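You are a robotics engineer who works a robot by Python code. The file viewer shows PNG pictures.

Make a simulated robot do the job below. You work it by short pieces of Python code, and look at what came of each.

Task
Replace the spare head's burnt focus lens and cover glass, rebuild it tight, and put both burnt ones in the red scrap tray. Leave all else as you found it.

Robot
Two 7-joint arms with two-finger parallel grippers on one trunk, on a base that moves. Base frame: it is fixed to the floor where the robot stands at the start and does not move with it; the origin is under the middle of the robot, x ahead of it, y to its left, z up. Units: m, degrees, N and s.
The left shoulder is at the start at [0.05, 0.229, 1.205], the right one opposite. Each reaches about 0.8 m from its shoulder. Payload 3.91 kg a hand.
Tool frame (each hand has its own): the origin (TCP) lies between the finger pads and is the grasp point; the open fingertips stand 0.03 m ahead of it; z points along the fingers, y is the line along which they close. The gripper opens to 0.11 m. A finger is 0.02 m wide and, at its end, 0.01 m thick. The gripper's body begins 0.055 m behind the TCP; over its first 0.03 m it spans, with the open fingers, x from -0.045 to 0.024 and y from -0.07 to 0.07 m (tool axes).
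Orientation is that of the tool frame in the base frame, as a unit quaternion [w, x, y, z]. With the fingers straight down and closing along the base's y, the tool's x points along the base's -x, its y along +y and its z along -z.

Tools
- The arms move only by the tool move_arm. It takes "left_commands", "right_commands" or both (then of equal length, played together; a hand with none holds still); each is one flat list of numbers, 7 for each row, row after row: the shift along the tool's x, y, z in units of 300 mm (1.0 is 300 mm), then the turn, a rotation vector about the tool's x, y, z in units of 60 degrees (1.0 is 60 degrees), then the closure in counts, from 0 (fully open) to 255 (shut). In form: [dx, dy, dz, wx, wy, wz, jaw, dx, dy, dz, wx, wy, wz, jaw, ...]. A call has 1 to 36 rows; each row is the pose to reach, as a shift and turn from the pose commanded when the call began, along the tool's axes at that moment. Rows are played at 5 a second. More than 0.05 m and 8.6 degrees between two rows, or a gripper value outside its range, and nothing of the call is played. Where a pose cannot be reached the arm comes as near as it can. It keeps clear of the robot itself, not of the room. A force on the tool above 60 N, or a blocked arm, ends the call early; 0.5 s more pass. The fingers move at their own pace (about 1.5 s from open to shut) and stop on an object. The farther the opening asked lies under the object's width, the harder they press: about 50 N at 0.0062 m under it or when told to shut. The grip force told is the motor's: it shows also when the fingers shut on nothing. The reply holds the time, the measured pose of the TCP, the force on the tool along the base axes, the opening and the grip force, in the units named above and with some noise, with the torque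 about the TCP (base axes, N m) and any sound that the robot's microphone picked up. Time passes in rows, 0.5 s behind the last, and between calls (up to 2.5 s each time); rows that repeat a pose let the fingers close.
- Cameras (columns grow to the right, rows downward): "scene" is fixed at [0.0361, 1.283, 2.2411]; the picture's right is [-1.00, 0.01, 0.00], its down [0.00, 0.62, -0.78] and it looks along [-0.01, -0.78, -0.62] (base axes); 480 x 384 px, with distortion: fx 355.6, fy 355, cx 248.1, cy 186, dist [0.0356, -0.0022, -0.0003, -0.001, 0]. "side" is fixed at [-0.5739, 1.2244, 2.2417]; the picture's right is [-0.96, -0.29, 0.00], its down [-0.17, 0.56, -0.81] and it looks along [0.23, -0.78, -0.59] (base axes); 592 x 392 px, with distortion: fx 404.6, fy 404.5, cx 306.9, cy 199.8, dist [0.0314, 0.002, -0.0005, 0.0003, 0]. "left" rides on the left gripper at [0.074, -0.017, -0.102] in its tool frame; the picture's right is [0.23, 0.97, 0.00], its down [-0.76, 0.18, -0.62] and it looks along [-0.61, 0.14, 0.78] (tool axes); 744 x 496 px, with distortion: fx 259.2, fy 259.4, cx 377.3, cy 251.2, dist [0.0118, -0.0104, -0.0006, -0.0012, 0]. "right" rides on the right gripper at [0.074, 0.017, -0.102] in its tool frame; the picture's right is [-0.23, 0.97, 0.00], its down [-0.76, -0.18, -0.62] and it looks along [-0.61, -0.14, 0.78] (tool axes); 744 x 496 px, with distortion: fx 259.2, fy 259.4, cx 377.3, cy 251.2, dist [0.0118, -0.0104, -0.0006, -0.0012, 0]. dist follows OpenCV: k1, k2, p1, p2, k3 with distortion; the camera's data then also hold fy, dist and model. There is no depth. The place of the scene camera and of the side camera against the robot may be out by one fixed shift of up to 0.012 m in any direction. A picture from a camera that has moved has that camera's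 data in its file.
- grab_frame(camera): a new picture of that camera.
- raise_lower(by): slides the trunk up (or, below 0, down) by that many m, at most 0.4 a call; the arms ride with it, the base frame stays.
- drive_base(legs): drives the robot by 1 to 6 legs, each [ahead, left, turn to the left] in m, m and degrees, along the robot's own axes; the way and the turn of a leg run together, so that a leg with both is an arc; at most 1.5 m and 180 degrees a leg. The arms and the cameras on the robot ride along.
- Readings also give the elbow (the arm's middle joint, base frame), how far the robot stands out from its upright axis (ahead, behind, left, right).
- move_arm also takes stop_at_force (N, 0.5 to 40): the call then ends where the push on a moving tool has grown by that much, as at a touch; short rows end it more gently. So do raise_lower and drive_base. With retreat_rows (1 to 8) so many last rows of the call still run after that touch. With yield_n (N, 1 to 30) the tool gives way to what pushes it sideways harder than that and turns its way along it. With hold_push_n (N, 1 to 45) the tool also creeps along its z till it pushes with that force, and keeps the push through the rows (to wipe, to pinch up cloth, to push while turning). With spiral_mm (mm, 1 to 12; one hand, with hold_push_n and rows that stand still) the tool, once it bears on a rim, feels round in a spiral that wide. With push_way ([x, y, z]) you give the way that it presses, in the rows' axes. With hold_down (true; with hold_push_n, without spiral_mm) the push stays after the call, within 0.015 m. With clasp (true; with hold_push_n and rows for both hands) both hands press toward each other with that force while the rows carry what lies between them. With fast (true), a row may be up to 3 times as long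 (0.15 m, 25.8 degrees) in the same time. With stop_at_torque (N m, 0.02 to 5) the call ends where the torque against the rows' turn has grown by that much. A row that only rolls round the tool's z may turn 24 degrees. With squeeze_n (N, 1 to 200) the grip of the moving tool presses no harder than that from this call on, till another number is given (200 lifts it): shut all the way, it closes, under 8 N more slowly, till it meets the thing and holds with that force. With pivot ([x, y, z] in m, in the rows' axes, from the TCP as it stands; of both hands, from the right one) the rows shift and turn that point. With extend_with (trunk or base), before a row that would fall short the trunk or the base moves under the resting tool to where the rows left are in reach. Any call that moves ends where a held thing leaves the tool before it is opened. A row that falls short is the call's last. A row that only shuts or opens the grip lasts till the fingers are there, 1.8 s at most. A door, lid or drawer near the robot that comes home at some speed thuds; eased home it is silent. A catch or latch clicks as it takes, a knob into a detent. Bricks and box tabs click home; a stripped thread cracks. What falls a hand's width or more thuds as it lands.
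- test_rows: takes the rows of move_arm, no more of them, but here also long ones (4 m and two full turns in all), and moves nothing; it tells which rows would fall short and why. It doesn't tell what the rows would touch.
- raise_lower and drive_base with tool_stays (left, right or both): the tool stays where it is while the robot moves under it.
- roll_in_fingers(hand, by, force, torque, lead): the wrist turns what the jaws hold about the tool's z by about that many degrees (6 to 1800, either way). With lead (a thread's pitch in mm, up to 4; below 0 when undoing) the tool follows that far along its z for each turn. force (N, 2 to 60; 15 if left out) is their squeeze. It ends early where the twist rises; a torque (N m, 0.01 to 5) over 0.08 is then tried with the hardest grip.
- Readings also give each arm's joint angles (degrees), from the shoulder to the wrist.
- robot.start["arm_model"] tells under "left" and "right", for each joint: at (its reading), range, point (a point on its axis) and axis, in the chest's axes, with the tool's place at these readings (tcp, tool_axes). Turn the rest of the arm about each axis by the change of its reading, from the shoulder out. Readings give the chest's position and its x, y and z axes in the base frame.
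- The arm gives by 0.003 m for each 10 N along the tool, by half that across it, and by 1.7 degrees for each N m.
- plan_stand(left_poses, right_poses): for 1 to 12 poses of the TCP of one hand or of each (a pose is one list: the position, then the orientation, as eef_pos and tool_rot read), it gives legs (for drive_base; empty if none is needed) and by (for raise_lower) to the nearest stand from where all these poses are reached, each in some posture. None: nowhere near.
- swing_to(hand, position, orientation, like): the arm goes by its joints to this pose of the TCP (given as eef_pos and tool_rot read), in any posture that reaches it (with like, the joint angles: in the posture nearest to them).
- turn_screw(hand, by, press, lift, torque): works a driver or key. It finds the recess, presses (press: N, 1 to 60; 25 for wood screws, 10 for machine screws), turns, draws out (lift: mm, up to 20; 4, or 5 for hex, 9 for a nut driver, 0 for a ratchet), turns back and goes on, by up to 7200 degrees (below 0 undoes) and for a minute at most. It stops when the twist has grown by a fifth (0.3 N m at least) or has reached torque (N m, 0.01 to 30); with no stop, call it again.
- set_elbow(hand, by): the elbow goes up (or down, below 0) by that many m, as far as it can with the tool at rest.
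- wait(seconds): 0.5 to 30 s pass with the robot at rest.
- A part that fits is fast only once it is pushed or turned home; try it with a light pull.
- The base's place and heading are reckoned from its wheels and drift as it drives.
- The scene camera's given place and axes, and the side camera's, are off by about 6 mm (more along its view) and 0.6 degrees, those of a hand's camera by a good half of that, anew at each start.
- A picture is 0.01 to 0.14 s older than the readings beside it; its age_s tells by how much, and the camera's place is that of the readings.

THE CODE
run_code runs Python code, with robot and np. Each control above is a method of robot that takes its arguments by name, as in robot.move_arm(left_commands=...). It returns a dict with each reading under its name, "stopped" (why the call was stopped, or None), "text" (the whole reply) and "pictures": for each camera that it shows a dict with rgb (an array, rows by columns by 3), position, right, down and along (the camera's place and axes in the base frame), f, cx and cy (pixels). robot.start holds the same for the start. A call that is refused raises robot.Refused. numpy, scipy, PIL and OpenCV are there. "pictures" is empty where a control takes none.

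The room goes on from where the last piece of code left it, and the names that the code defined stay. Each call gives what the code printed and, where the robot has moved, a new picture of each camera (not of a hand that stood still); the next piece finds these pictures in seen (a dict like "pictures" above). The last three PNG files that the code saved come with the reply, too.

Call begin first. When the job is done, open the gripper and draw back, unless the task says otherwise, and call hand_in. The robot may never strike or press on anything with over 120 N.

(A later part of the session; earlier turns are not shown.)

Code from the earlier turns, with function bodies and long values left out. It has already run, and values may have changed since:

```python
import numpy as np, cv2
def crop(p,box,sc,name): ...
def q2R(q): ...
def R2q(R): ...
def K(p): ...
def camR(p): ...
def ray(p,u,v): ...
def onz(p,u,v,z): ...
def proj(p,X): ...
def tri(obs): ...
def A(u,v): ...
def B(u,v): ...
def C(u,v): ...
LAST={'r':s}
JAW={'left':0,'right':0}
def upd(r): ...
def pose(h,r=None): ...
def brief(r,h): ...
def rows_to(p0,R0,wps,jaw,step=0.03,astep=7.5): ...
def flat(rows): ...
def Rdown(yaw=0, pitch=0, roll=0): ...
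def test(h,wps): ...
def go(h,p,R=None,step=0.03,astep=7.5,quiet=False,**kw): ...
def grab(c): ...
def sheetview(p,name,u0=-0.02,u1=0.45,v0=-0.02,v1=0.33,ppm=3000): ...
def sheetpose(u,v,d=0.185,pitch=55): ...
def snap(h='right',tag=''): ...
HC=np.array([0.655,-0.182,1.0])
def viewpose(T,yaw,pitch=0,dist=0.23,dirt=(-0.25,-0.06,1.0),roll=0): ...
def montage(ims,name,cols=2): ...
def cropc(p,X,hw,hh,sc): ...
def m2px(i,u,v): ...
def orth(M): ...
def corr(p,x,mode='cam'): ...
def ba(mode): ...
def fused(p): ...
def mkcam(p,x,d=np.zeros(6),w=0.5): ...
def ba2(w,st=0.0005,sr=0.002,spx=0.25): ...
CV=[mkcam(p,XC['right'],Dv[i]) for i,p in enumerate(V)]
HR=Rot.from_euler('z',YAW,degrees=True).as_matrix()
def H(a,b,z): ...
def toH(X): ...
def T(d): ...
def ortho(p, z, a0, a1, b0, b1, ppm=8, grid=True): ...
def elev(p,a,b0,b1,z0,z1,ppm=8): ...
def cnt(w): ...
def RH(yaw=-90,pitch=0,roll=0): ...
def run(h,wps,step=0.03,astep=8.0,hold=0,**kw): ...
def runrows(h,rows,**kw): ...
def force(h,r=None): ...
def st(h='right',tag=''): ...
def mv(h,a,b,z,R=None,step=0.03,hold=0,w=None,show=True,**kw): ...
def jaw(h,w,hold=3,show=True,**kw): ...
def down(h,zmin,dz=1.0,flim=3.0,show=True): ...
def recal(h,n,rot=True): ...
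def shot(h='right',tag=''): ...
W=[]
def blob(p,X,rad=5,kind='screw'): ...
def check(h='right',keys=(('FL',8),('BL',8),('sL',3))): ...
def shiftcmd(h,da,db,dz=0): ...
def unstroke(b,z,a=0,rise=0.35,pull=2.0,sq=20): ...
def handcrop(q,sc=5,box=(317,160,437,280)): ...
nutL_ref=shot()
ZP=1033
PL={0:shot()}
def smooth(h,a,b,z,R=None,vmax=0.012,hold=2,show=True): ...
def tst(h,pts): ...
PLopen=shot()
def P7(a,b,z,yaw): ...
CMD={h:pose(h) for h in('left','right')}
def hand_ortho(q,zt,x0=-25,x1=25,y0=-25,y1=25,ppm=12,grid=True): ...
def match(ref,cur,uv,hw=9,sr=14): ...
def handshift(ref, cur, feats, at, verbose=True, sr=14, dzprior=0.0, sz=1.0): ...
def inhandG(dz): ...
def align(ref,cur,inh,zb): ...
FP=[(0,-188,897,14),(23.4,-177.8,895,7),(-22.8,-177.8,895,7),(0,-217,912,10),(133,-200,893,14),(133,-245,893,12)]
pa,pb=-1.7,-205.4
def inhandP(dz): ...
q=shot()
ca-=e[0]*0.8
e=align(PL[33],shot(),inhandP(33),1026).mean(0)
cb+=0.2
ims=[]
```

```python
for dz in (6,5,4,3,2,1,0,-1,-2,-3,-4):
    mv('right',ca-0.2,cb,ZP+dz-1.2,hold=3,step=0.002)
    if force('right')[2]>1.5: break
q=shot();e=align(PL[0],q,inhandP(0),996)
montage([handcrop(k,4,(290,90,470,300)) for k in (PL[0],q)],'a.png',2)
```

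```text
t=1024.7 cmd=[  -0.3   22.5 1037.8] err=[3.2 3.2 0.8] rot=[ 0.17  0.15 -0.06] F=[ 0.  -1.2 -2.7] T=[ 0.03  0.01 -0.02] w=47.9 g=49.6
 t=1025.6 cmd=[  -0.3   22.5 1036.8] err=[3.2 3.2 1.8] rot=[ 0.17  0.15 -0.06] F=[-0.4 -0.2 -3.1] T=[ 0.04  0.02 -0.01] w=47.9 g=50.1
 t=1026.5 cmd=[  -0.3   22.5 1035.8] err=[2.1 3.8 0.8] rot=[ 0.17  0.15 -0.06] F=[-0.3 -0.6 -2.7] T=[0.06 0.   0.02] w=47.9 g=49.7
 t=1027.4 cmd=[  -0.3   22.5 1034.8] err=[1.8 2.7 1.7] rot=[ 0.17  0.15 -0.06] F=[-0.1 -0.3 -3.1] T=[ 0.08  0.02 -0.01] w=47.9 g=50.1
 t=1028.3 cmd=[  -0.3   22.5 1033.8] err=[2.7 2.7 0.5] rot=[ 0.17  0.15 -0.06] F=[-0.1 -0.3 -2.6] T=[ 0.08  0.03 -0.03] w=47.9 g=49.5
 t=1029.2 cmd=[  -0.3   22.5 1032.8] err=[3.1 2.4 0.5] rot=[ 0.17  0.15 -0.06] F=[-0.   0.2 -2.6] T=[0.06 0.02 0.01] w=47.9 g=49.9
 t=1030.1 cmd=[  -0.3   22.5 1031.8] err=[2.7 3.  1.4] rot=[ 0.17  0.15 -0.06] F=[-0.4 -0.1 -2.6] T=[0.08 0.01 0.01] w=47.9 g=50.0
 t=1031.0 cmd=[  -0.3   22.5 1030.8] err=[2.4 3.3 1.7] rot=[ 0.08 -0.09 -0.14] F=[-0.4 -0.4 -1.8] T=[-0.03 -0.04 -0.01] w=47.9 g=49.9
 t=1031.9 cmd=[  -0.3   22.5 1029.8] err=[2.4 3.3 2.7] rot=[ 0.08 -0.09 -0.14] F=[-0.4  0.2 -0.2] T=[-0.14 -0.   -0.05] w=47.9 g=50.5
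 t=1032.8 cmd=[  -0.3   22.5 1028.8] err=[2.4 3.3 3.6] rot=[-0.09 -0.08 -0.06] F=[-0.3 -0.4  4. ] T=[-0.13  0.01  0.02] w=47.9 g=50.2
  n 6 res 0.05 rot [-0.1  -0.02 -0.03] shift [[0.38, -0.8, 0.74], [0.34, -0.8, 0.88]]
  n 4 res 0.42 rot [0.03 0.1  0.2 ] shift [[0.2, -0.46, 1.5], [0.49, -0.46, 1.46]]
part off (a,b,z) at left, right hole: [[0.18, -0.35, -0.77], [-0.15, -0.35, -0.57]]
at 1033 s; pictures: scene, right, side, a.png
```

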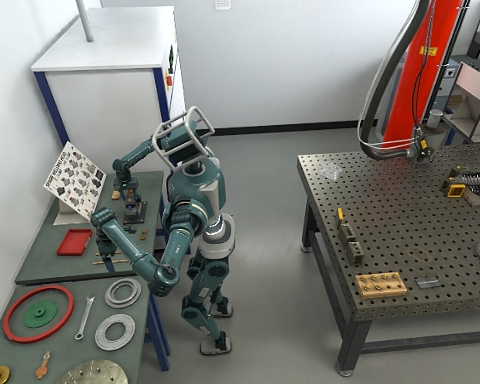

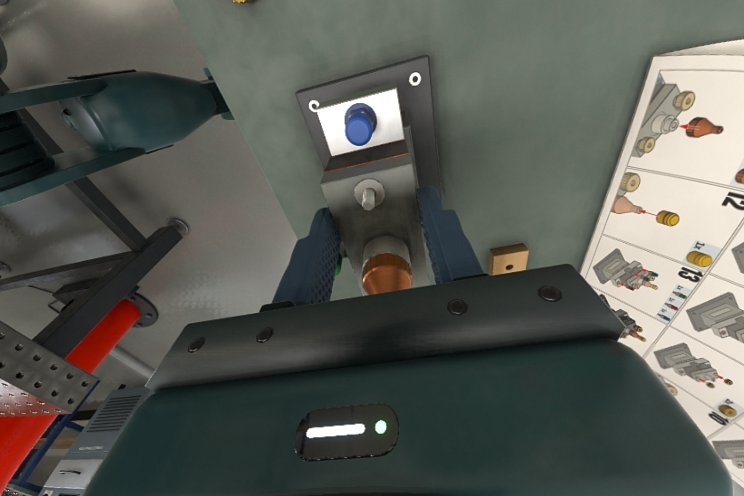

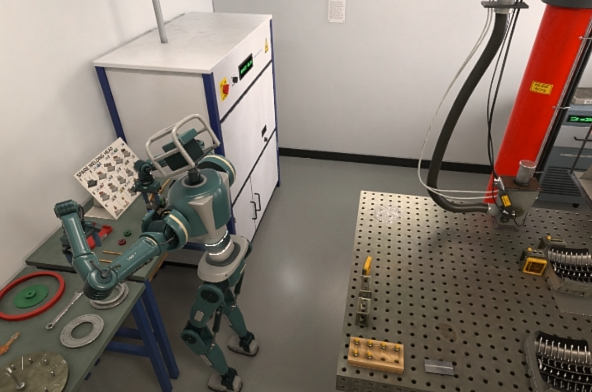

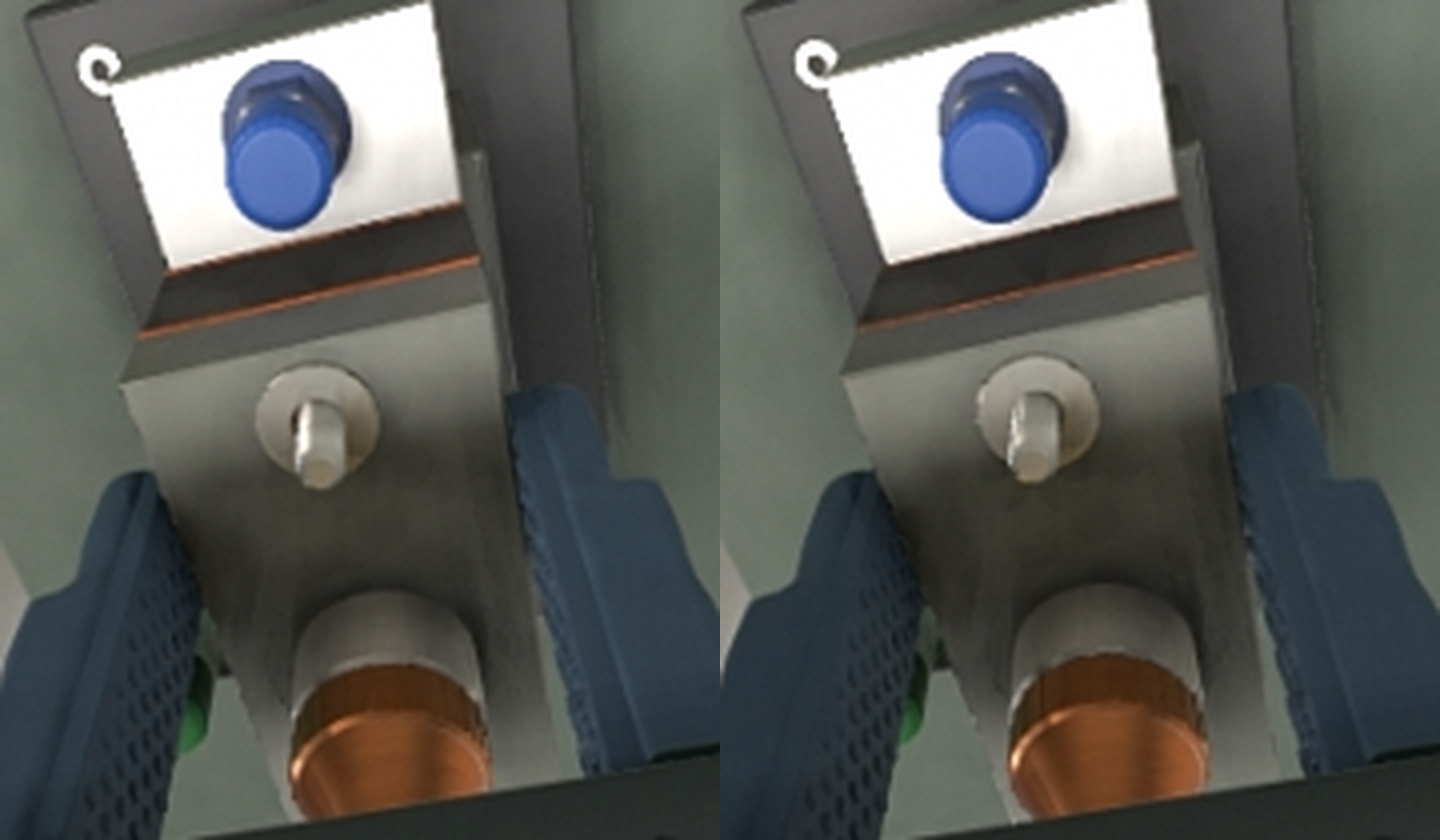

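```python
mv('right',ca-0.2,cb,1030,hold=2)
jaw('right',52);jaw('right',60)
mv('right',ca,cb,1125,step=0.012)
mv('right',0,-41.4,1115,RH(-90),hold=2); q1=shot()
p_,R_=viewpose(HC,7,30,0.25)
tst('right',[(*toH(p_),0,30)])
run('right',[(H(0,-20,1140),RH(-45)),(p_,R_)],hold=2);st(); q2=shot()
ortho(q1,1012,-30,30,-65,60,11).save('a.png')
montage([elev(CV[9],-22,-90,90,930,1050,5),elev(q2,-22,-90,90,930,1050,5)],'b.png',2)
```

```text
t=1033.5 cmd=[  -0.3   22.5 1030. ] err=[2.5 3.3 2.4] rot=[-0.09 -0.08 -0.06] F=[0.  0.  0.8] T=[-0.08 -0.02  0.  ] w=47.9 g=49.7
jaw t=1034.7 cmd=[  -0.3   22.5 1030. ] err=[3.6 2.  0.9] rot=[-0.09 -0.08 -0.06] F=[0.  0.2 0. ] T=[-0.01  0.01 -0.01] w=51.6 g=0.0
jaw t=1035.9 cmd=[  -0.3   22.5 1030. ] err=[3.7 2.  0.9] rot=[-0.09 -0.08 -0.06] F=[-0.1  0.2  0.1] T=[0.01 0.02 0.04] w=59.8 g=0.2
 t=1038.0 cmd=[  -0.1   22.5 1125. ] err=[2.9 2.4 0.5] rot=[-0.08  0.09 -0.06] F=[ 0.8 -0.9  0.1] T=[ 0.04 -0.02 -0.01] w=59.8 g=0.0
 t=1039.1 cmd=[  -0.   -41.4 1115. ] err=[1.  2.3 1.5] rot=[ 0.   -0.    0.19] F=[-0.1 -0.4  0. ] T=[ 0.01 -0.01 -0.01] w=59.8 g=0.0
(np.float64(-63.1), np.float64(-15.0), np.float64(1128.1), 0, 30) right hand would fall short: row 5 (row 5: joint 4 at its end (1 is at the shoulder); short by 0.005 m and 5.0 degrees; the last pose is in reach with the trunk moved by -0.05 m; with extend_with the robot looks for a place from which the rows are in reach)
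RESYNC
t=1042.1 right p=[ 0.6028 -0.1886  1.1292] z=[ 0.476  0.043 -0.879] yaw=4.3 F=[0.2, -0.3, 0.1] T=[0.01, 0.02, -0.02] w=0.0598 g=0.1 stop=None
   >> right hand out of reach, approached as far as the arm can: row 13 (row 13: joint 4 at its end (1 is at the shoulder); short by 0.004 m and 3.0 degrees)
   >> right joints allow a turn about the tool's z of: [280.0, -60.0]
 t=1042.1 cmd=[ -57.4  -12.6 1129.2] err=[0. 0. 0.] rot=[0. 0. 0.] F=[ 0.2 -0.3  0.1] T=[ 0.01  0.02 -0.02] w=59.8 g=0.1
at 1042 s; pictures: scene, right, side, a.png, b.png
```

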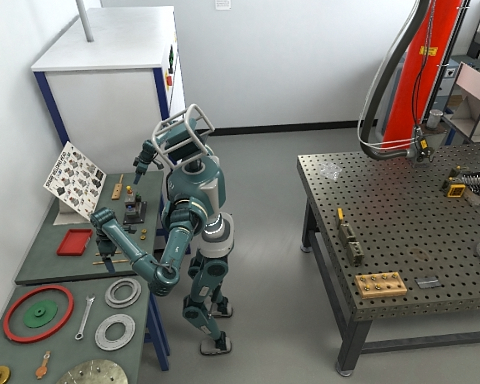

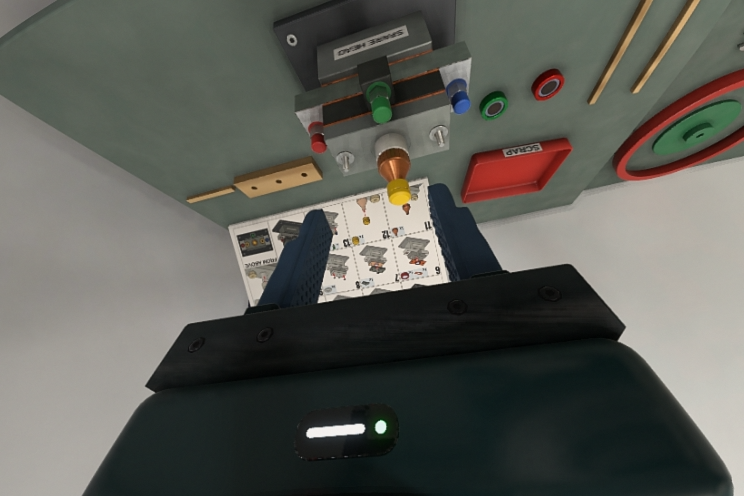

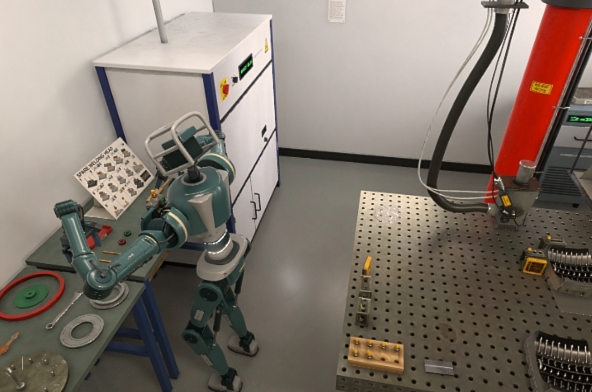

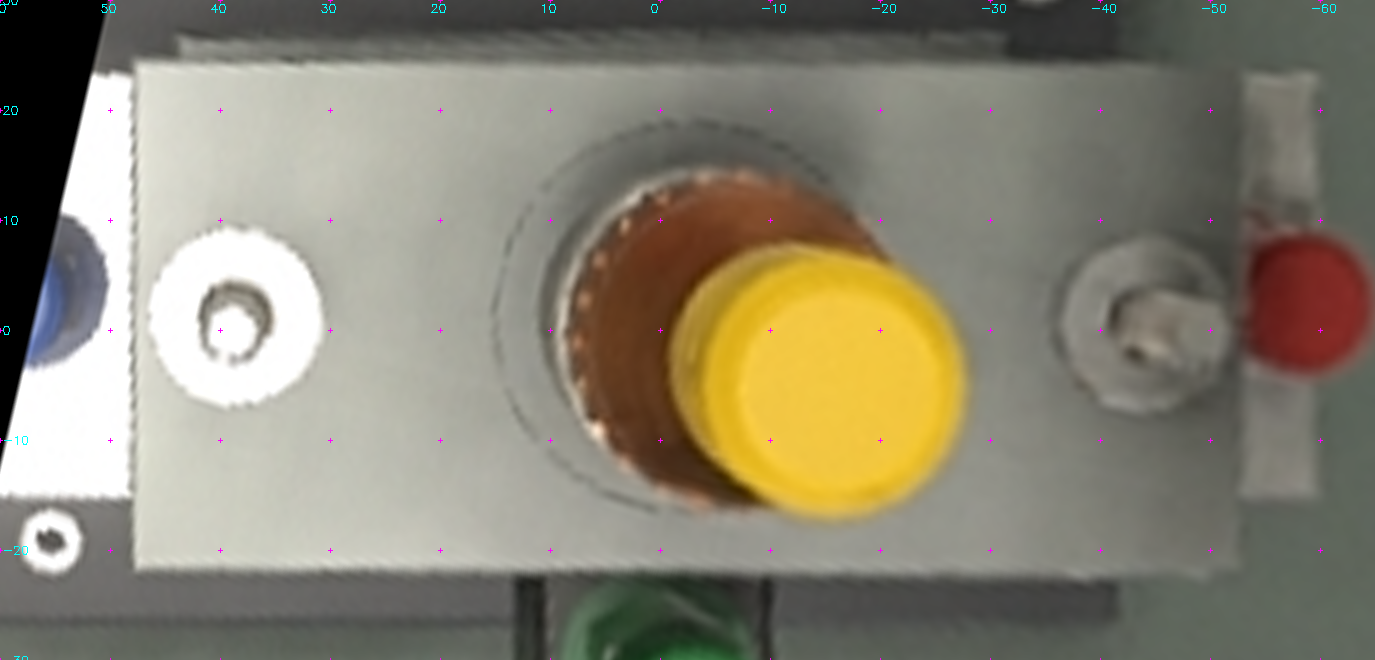

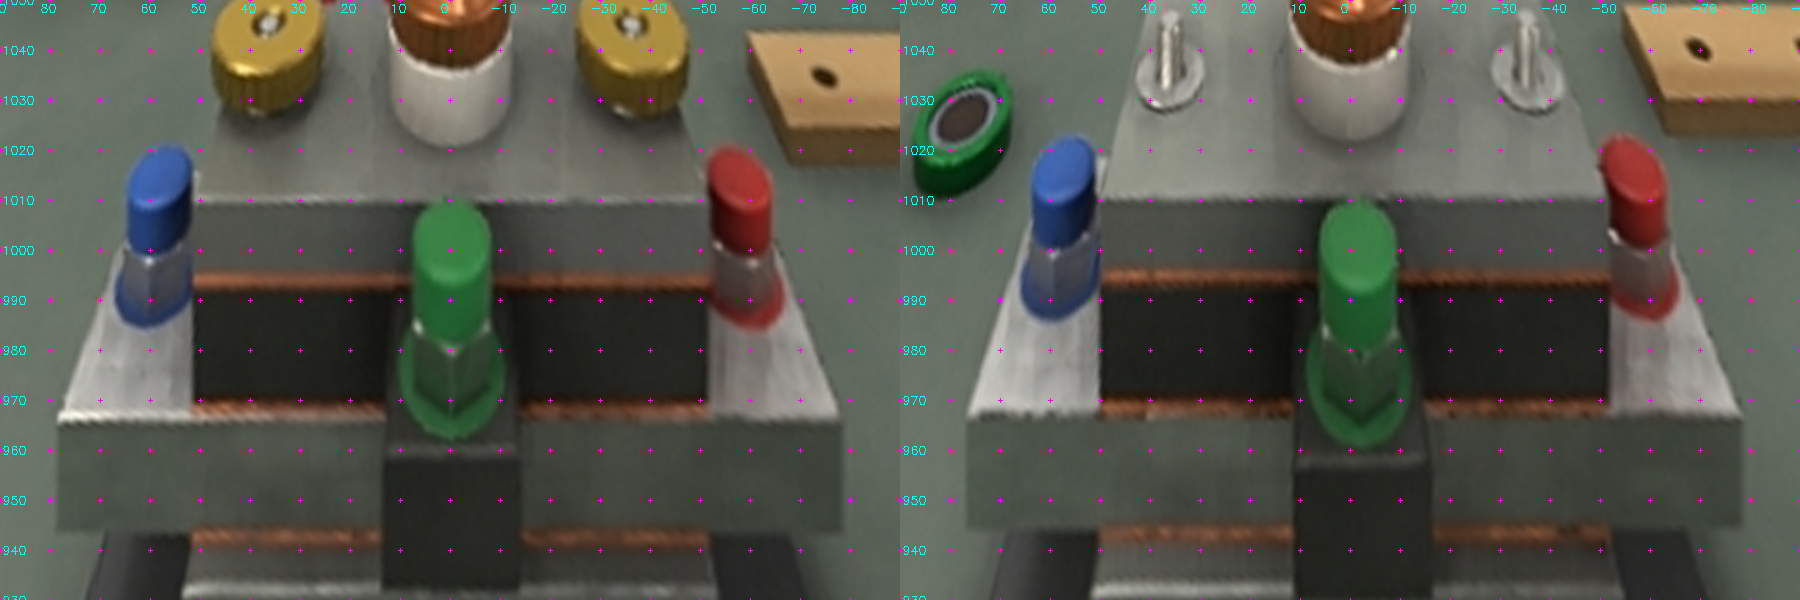

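```python
shiftcmd('right',-2.4,-2.7,0)
mv('right',-20,0,1135,RH(-45),w=36)
mv('right',-20,150,1125,RH(-90))
tst('right',[(-65,200,1000,-90),(-65,200,912,-90)])
mv('right',-65,200,1000)
mv('right',-65,200,935,step=0.012,hold=2); q=shot(); ortho(q,892,-90,-40,130,230,10).save('a.png')
print(LAST['r']['right_joint angles'])
```

```text
t=1043.9 cmd=[ -20.   -0. 1135.] err=[2.8 3.6 1.2] rot=[-0.05  0.15  0.23] F=[-0.3  0.2  0.6] T=[-0.05  0.03 -0.01] w=35.6 g=0.0
 t=1045.6 cmd=[ -20.  150. 1125.] err=[2.5 3.5 2. ] rot=[ 0.15 -0.17 -0.22] F=[ 0.7 -0.1  0.1] T=[ 0.02 -0.   -0.01] w=35.6 g=0.0
(-65, 200, 912, -90) every row is in reach
 t=1047.0 cmd=[ -65.  200. 1000.] err=[1.4 4.6 3.9] rot=[ 0.23 -0.26  0.03] F=[-0.3 -0.6  0.5] T=[-0.   -0.03  0.02] w=35.6 g=0.1
 t=1048.7 cmd=[-65. 200. 935.] err=[2.2 4.7 1.9] rot=[ 0.32 -0.02  0.03] F=[ 0.2  0.2 -0.5] T=[-0.02  0.04 -0.03] w=35.6 g=0.1
[80.7, 15.5, -100.3, 111.1, -103.3, 81.2, 1.7]
at 1049 s; pictures: scene, right, side, a.png
```

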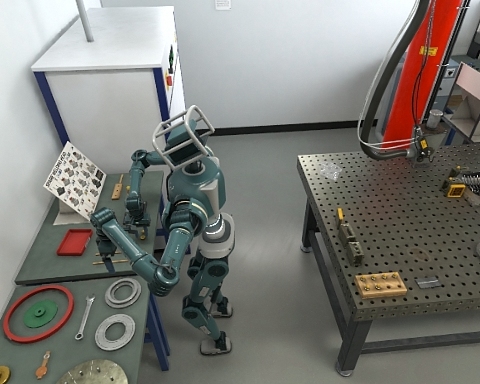

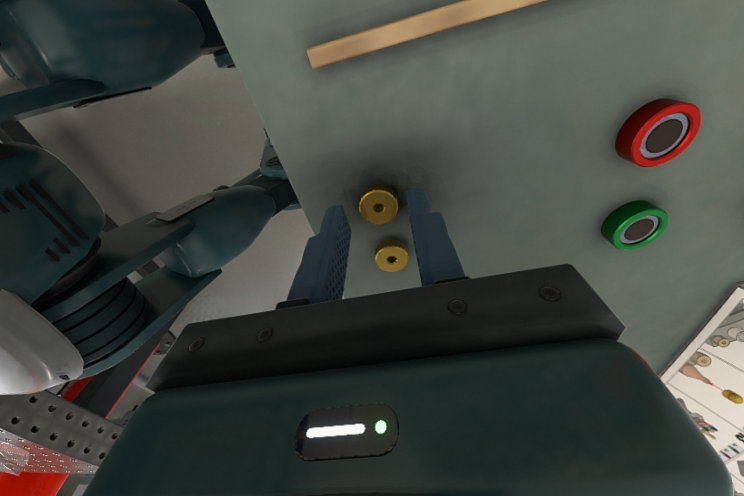

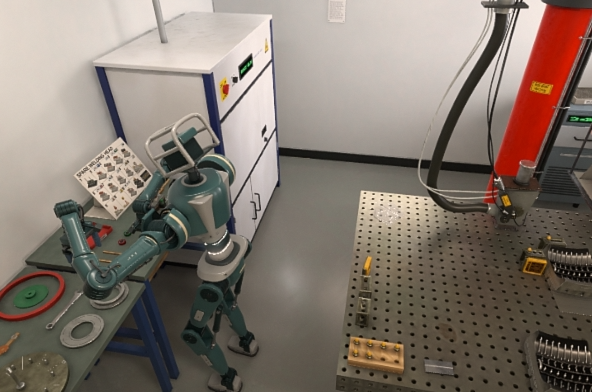

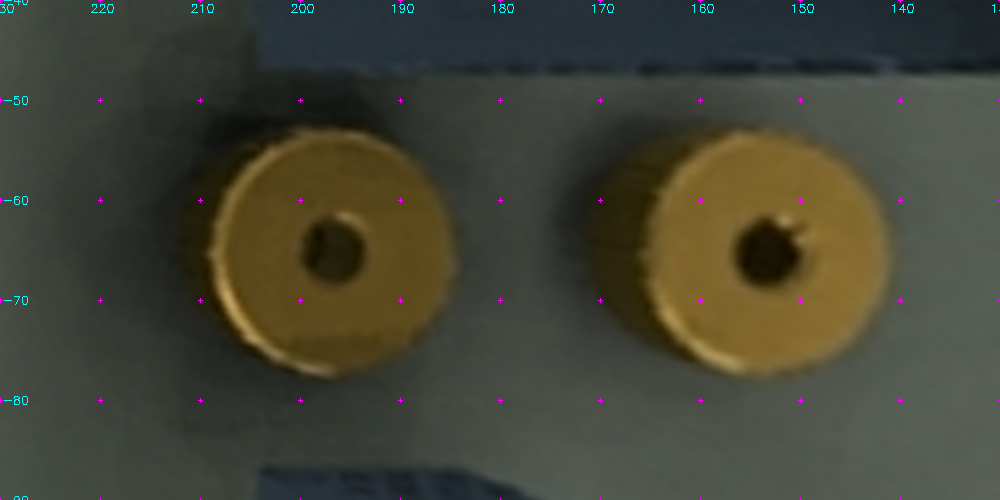

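```python
mv('right',-65.2,196.6,918,step=0.005,hold=2)
mv('right',-65.2,196.6,911,step=0.003,hold=3)
jaw('right',0,hold=6,squeeze_n=22)
mv('right',-65.2,196.6,935,step=0.006,hold=2); NL=shot()
montage([hand_ortho(k,19,-18,18,-18,18,16) for k in (nutL_ref,NL)],'a.png',2)
mv('right',-65,196,1090,step=0.025)
mv('right',0,41,1090,RH(-45),step=0.02)
smooth('right',0,41,1069,vmax=0.005)
FN=[(0,65.5,990,16),(-35.5,0,1016,16),(-41.3,70.8,895.2,10),(23.5,77,968.5,9),(-23.5,77,968.5,9),(-53,82.5,892,9),(-23.3,51,996,7)]
q=shot();handshift(nutL_ref,q,FN,[(0,41.4,1026)])
montage([handcrop(k,5,(300,110,455,280)) for k in (nutL_ref,q)],'b.png',2)
```

```text
t=1050.0 cmd=[-65.2 196.6 918. ] err=[1.  4.6 2.6] rot=[ 0.32 -0.18  0.03] F=[-0.  -0.2  0.2] T=[-0.02  0.03  0.  ] w=35.6 g=0.0
 t=1051.3 cmd=[-65.2 196.6 911. ] err=[0.8 2.8 1.2] rot=[ 0.32 -0.18  0.03] F=[0.3 0.1 0.1] T=[-0.01 -0.02  0.02] w=35.6 g=0.0
jaw t=1053.7 cmd=[-65.2 196.6 911. ] err=[0.8 2.8 1.3] rot=[ 0.32 -0.18  0.03] F=[0.1 0.  0. ] T=[-0.02  0.   -0.03] w=23.6 g=18.8
 t=1055.2 cmd=[-65.2 196.6 935. ] err=[1.6 3.5 0.9] rot=[ 0.32 -0.02  0.03] F=[-0.   0.1 -0.8] T=[-0.05 -0.05 -0.01] w=23.6 g=18.3
 t=1057.1 cmd=[ -65.  196. 1090.] err=[2.9 2.1 2.3] rot=[ 0.32 -0.18  0.03] F=[ 0.2 -0.9 -1.3] T=[-0.02  0.01  0.02] w=23.6 g=18.2
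 t=1059.4 cmd=[  -0.   41. 1090.] err=[2.4 3.6 0.1] rot=[0.25 0.26 0.33] F=[-0.2  0.2  0.3] T=[-0.04 -0.02  0.02] w=23.6 g=18.1
 t=1061.2 cmd=[  -0.   41. 1069.] err=[2.1 3.8 2.2] rot=[-0.    0.26  0.19] F=[-0.  -0.1 -0.4] T=[-0.   -0.01 -0.01] w=23.6 g=18.3
  n 7 res 0.13 rot [0.09 0.44 0.22] shift [[0.85, 0.72, 0.05]]
at 1061 s; pictures: scene, right, side, a.png, b.png
```

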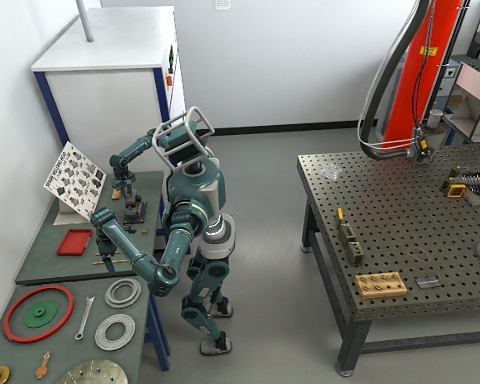

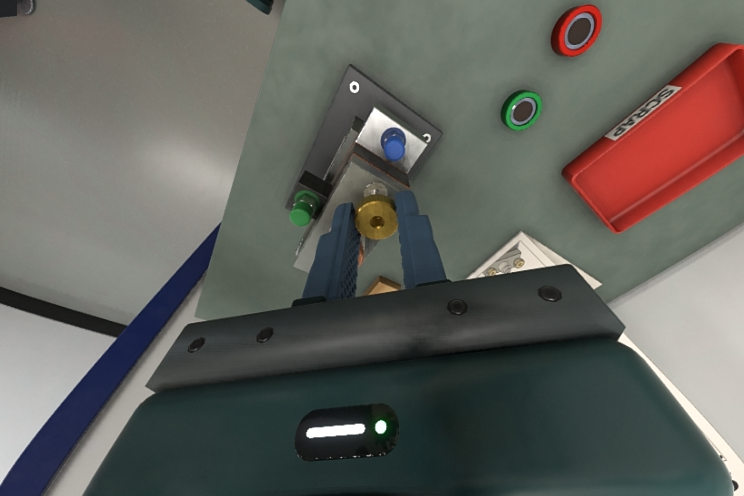

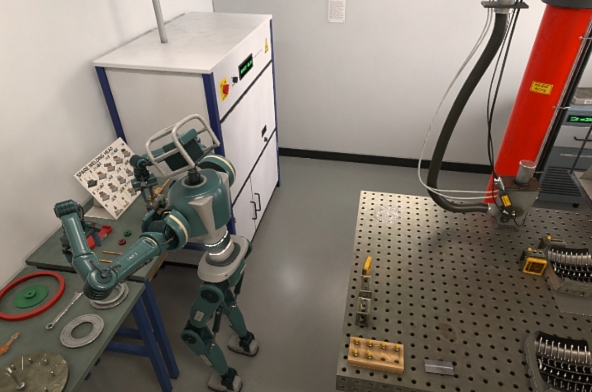

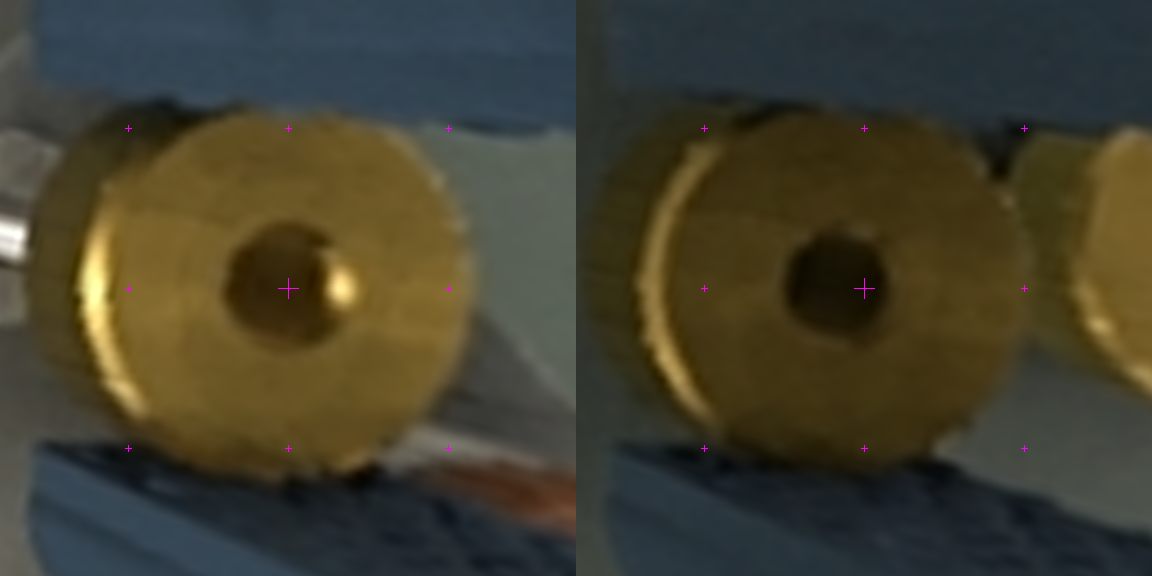

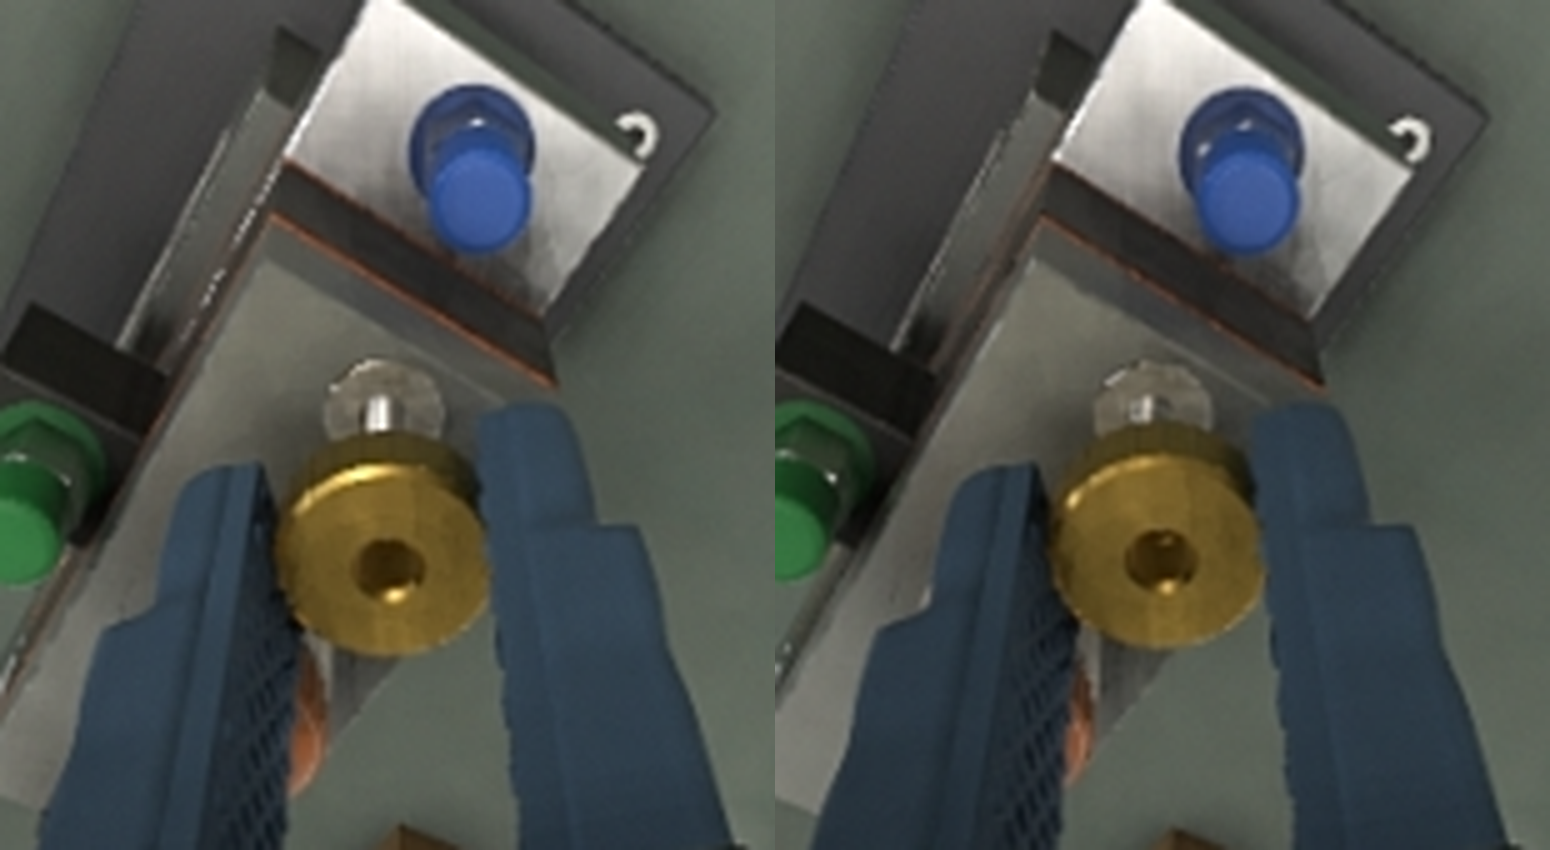

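```python
refL=[w for w in W if np.allclose(toH(w['cmd'][0])[:2],[0,41.4],atol=0.1) and 1049.5<toH(w['cmd'][0])[2]<1050.5][-1]
print(toH(refL['cmd'][0]))
na,nb=-0.3,39.9
mv('right',na,nb,1060,step=0.003,hold=3)
q=shot();e,_=handshift(nutL_ref,q,FN,[(0,41.4,1026)],dzprior=-9,sr=18)
hit=down('right',1045,dz=1,flim=2.5)
q=shot();handshift(refL,q,FN,[(0,41.4,1026)])
montage([handcrop(k,5,(300,110,455,280)) for k in (refL,q)],'b.png',2)
```

```text
[   0.    41.4 1050. ]
 t=1062.7 cmd=[  -0.3   39.9 1060. ] err=[4.3 2.  1.5] rot=[-0.    0.26  0.08] F=[ 0.   0.  -0.3] T=[0.   0.   0.02] w=23.6 g=18.4
  n 7 res 0.15 rot [0.07 0.4  0.17] shift [[0.95, -1.21, -6.71]]
 t=1063.6 cmd=[  -0.3   39.9 1059. ] err=[2.8 2.5 1.6] rot=[-0.    0.26  0.19] F=[ 0.   0.3 -0.4] T=[-0.03 -0.02 -0.03] w=23.6 g=18.8
 t=1064.5 cmd=[  -0.3   39.9 1058. ] err=[3.7 3.2 1.9] rot=[-0.    0.26  0.08] F=[ 0.   0.  -0.4] T=[ 0.    0.   -0.01] w=23.6 g=18.4
 t=1065.4 cmd=[  -0.3   39.9 1057. ] err=[ 2.8  1.5 -0.6] rot=[-0.    0.26  0.19] F=[-0.2 -0.3 -0.1] T=[-0.01  0.    0.05] w=23.6 g=18.6
 t=1066.3 cmd=[  -0.3   39.9 1056. ] err=[2.4 1.4 0. ] rot=[-0.    0.26  0.08] F=[-0.8 -0.5  1.4] T=[-0.04  0.03  0.  ] w=23.6 g=19.0
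 t=1067.2 cmd=[  -0.3   39.9 1055. ] err=[3.8 3.7 0.3] rot=[-0.    0.26  0.19] F=[-0.7 -0.2 -0.4] T=[0.01 0.03 0.01] w=23.6 g=18.9
 t=1068.1 cmd=[  -0.3   39.9 1054. ] err=[3.4 3.5 1.4] rot=[-0.    0.26  0.08] F=[-0.2  0.1 -0.6] T=[ 0.02  0.01 -0.03] w=23.6 g=18.6
 t=1069.0 cmd=[  -0.3   39.9 1053. ] err=[3.8 3.  0.8] rot=[-0.    0.26  0.08] F=[ 0.2 -0.2 -0.4] T=[ 0.01 -0.   -0.01] w=23.6 g=18.3
 t=1069.9 cmd=[  -0.3   39.9 1052. ] err=[2.3 3.6 0.5] rot=[-0.    0.26  0.19] F=[ 0.   0.1 -0.4] T=[ 0.01 -0.02  0.01] w=23.6 g=18.8
 t=1070.8 cmd=[  -0.3   39.9 1051. ] err=[ 2.8  3.5 -0.3] rot=[-0.    0.26  0.19] F=[-0.3 -0.1 -0.7] T=[-0.01  0.01  0.  ] w=23.6 g=18.7
 t=1071.7 cmd=[  -0.3   39.9 1050. ] err=[2.5 2.8 0.8] rot=[-0.    0.26  0.19] F=[-0.7 -0.6 -0.5] T=[-0.01  0.   -0.03] w=23.6 g=18.7
 t=1072.6 cmd=[  -0.3   39.9 1049. ] err=[2.5 2.8 1.8] rot=[-0.    0.26  0.08] F=[-0.2 -0.1 -0.8] T=[-0.01  0.06  0.03] w=23.6 g=18.6
 t=1073.5 cmd=[  -0.3   39.9 1048. ] err=[2.8 3.1 1. ] rot=[0.05 0.36 0.19] F=[-0.9 -0.6 -0.6] T=[-0.01  0.09 -0.01] w=23.6 g=19.2
 t=1074.4 cmd=[  -0.3   39.9 1047. ] err=[2.7 3.1 2. ] rot=[-0.    0.26  0.19] F=[-0.4 -0.2  2. ] T=[-0.02  0.06  0.02] w=23.6 g=18.7
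 t=1075.3 cmd=[  -0.3   39.9 1046. ] err=[2.7 3.2 3. ] rot=[-0.    0.26  0.08] F=[-0.4 -3.   4.8] T=[-0.01  0.03  0.01] w=23.6 g=19.1
  n 7 res 0.09 rot [0.03 0.39 0.04] shift [[0.37, -0.55, 0.43]]
at 1075 s; pictures: scene, right, side, b.png
```

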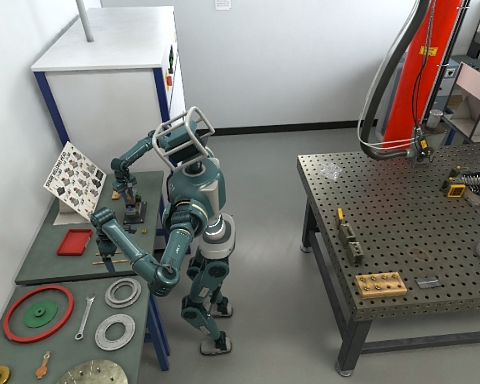

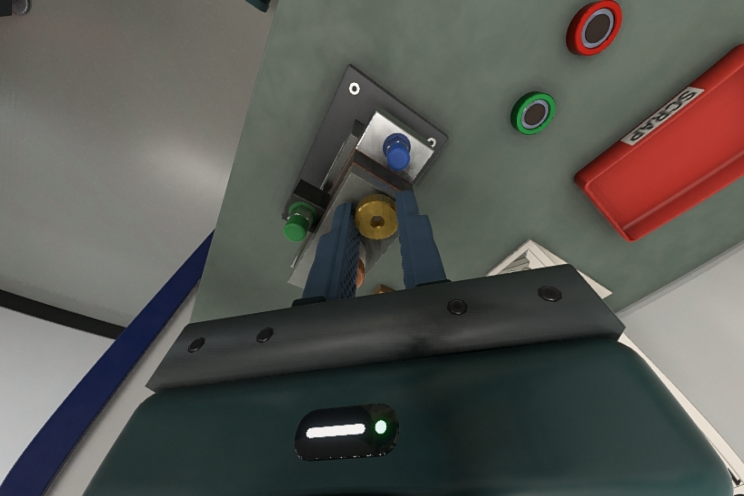

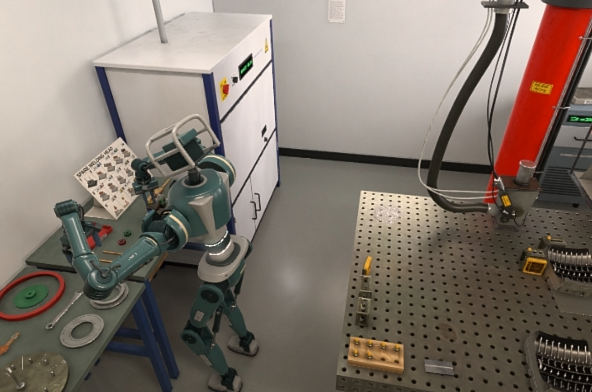

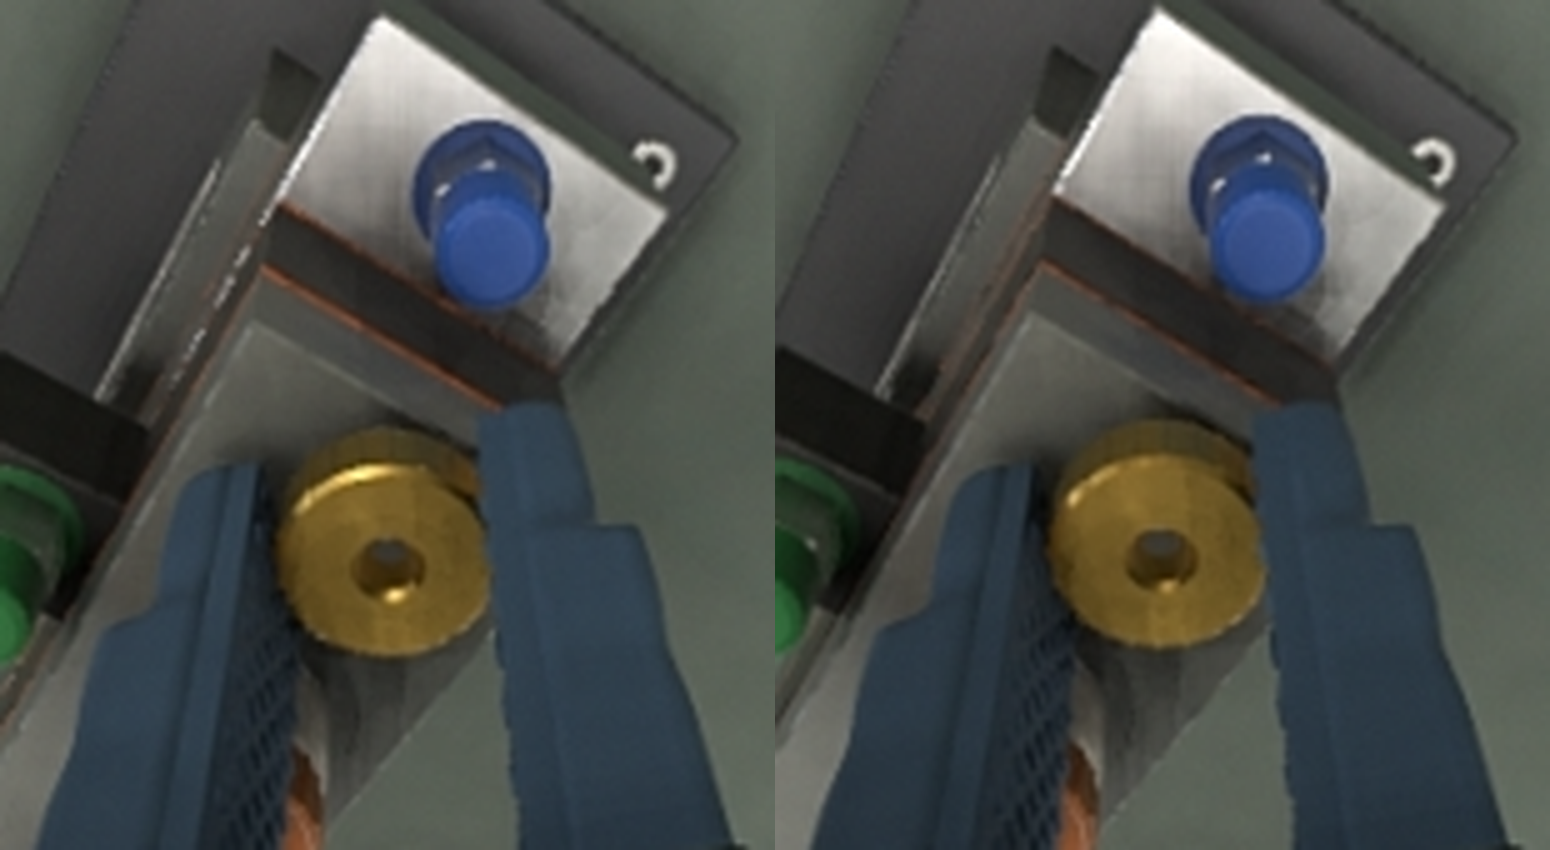

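```python
def instroke(a,b,z,first=False,push=0.9,pull=0,sq=18,fine=False):
    h='right'
    if not first:
        jaw(h,31,hold=1,show=False)
        rows=rows_to(*CMD[h],[(H(a,b,z),RH(-45))],JAW[h],astep=8.3); runrows(h,rows+[rows[-1]])
        jaw(h,0,hold=3,show=False,squeeze_n=sq)
    w0=LAST['r']['right_gripper_width'];ts=[]
    ys=np.linspace(-45,-135,10 if fine else 3)[1:]
    for y in ys:
        mv(h,a,b,z-push*(0.6+0.4*(-45-y)/90),RH(y),hold=2,show=False); ts.append(LAST['r']['right_ft_torque'][2])
        if ts[-1]>0.16: break
    f1=force(h)@HR;f2=None;q=shot()
    if pull:
        mv(h,a,b,z+pull,hold=3,show=False); f2=force(h)[2]; mv(h,a,b,z-0.3,hold=1,show=False)
    print(f"z={z:.2f} y={y:.0f} w={w0*1000:.1f} F={f1.round(1)} Tz={ts} pull={f2}")
    return ts[-1]>0.16,q
na,nb=-0.6,39.8
zc=1047.2;kL=0;qs=[]
for i in range(3):
    t_,q=instroke(na,nb,zc,first=(i==0),pull=3.0 if i else 0);qs.append(q);zc-=0.29;kL+=1
    if t_: break
montage([handcrop(k) for k in qs],'b.png',3)
```

```text
z=1047.20 y=-135 w=23.6 F=[-3.2 -1.6  2.6] Tz=[0.04, 0.0] pull=None
z=1046.91 y=-135 w=23.5 F=[ 2.2 -0.2 -0.1] Tz=[-0.01, 0.03] pull=-7.52
z=1046.62 y=-135 w=23.7 F=[ 2.1 -0.2  0.2] Tz=[0.02, 0.05] pull=-6.49
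at 1099 s; pictures: scene, right, side, b.png
```

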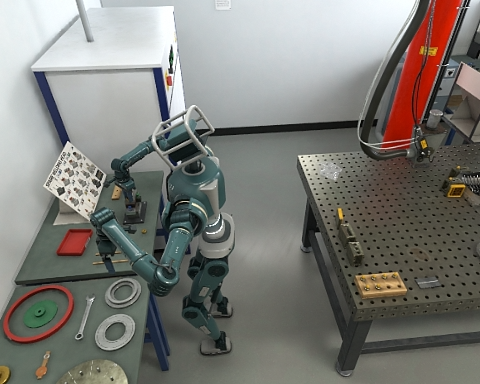

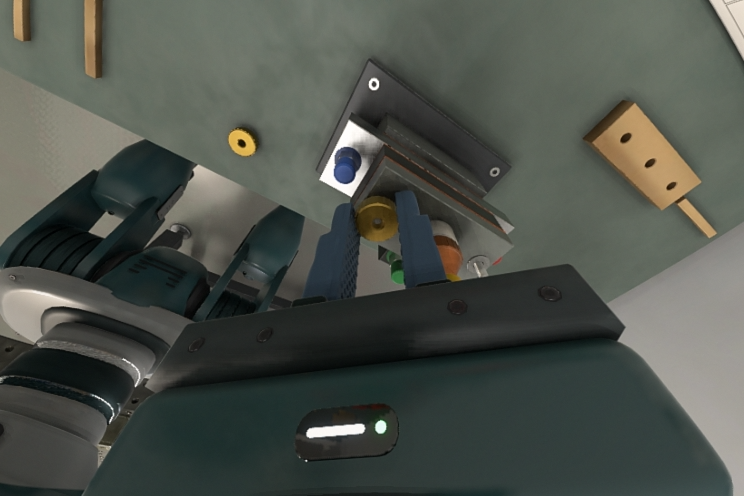

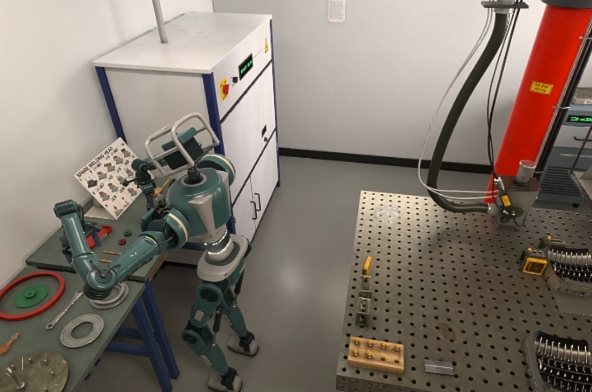

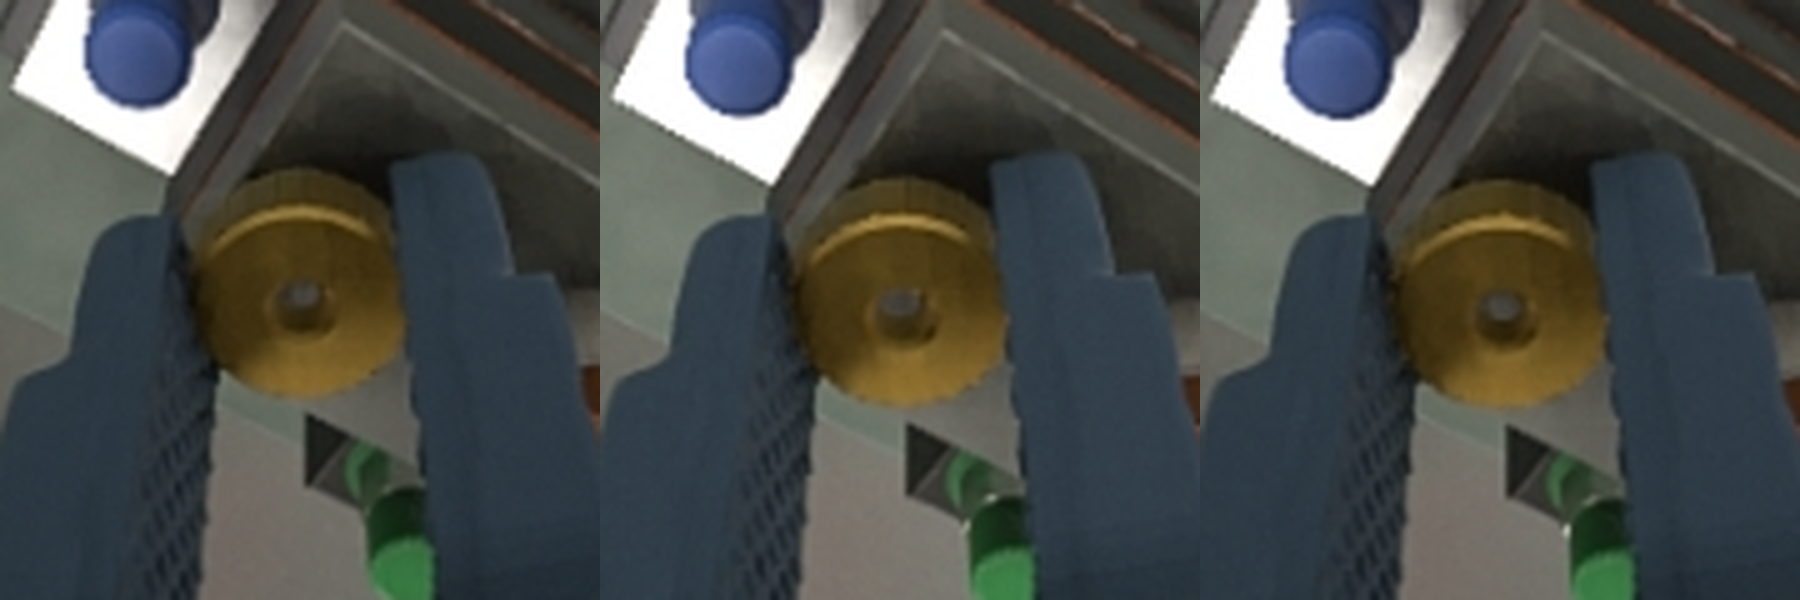

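```python
qs=[];na=-0.3;zc+=0.5
for i in range(18):
    t_,q=instroke(na,nb,zc,fine=(kL>=13),push=0.5);qs.append(q);zc-=0.27;kL+=1
    if t_: break
print(kL);st()
montage([handcrop(k) for k in (qs[0],qs[-2],qs[-1])],'b.png',3)
```

```text
z=1046.83 y=-135 w=23.8 F=[-0.2 -2.6 -0.1] Tz=[-0.03, -0.01] pull=None
z=1046.56 y=-135 w=23.7 F=[-0.4 -1.6  2.8] Tz=[-0.02, 0.0] pull=None
z=1046.29 y=-135 w=23.5 F=[-0.4 -2.8  0.7] Tz=[0.0, 0.03] pull=None
z=1046.02 y=-135 w=23.9 F=[-1.6  0.3 -0.3] Tz=[0.01, -0.02] pull=None
z=1045.75 y=-135 w=23.8 F=[ 0.6  2.6 -0. ] Tz=[-0.05, 0.05] pull=None
z=1045.48 y=-135 w=23.7 F=[0.1 0.5 0.3] Tz=[0.0, -0.04] pull=None
z=1045.21 y=-135 w=23.6 F=[-0.3 -2.4  0. ] Tz=[0.02, -0.04] pull=None
z=1044.94 y=-135 w=23.8 F=[-2.7  0.3  0.1] Tz=[0.04, 0.02] pull=None
z=1044.67 y=-135 w=23.7 F=[-2.8 -2.2  0.8] Tz=[0.0, 0.02] pull=None
z=1044.40 y=-135 w=23.9 F=[-0.2 -0.5  0.4] Tz=[-0.04, 0.0] pull=None
z=1044.13 y=-135 w=23.9 F=[-0.2 -0.6  0.1] Tz=[0.02, 0.01, -0.02, 0.01, -0.02, 0.02, -0.05, -0.04, 0.04] pull=None
z=1043.86 y=-135 w=23.8 F=[-1.7 -2.9  0. ] Tz=[0.04, 0.07, 0.04, 0.02, 0.02, 0.04, 0.04, 0.04, 0.03] pull=None
z=1043.59 y=-135 w=23.9 F=[ 0.2 -0.1  0.2] Tz=[0.03, 0.02, 0.05, 0.04, 0.06, 0.05, 0.05, 0.09, 0.08] pull=None
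z=1043.32 y=-135 w=23.4 F=[ 0.  -0.3  0.2] Tz=[0.08, 0.08, 0.04, 0.1, 0.05, 0.09, 0.03, 0.15, 0.12] pull=None
z=1043.05 y=-105 w=23.6 F=[0.9 0.3 1.4] Tz=[0.11, -0.03, 0.09, 0.06, -0.01, 0.18] pull=None
18
 t=1246.4 cmd=[  -0.3   39.8 1042.6] err=[1.8 3.9 1.4] rot=[ 0.19 -0.28  0.43] F=[0.9 0.3 1.4] T=[ 0.03 -0.03  0.18] w=24.0 g=14.2
at 1246 s; pictures: scene, right, side, b.png
```

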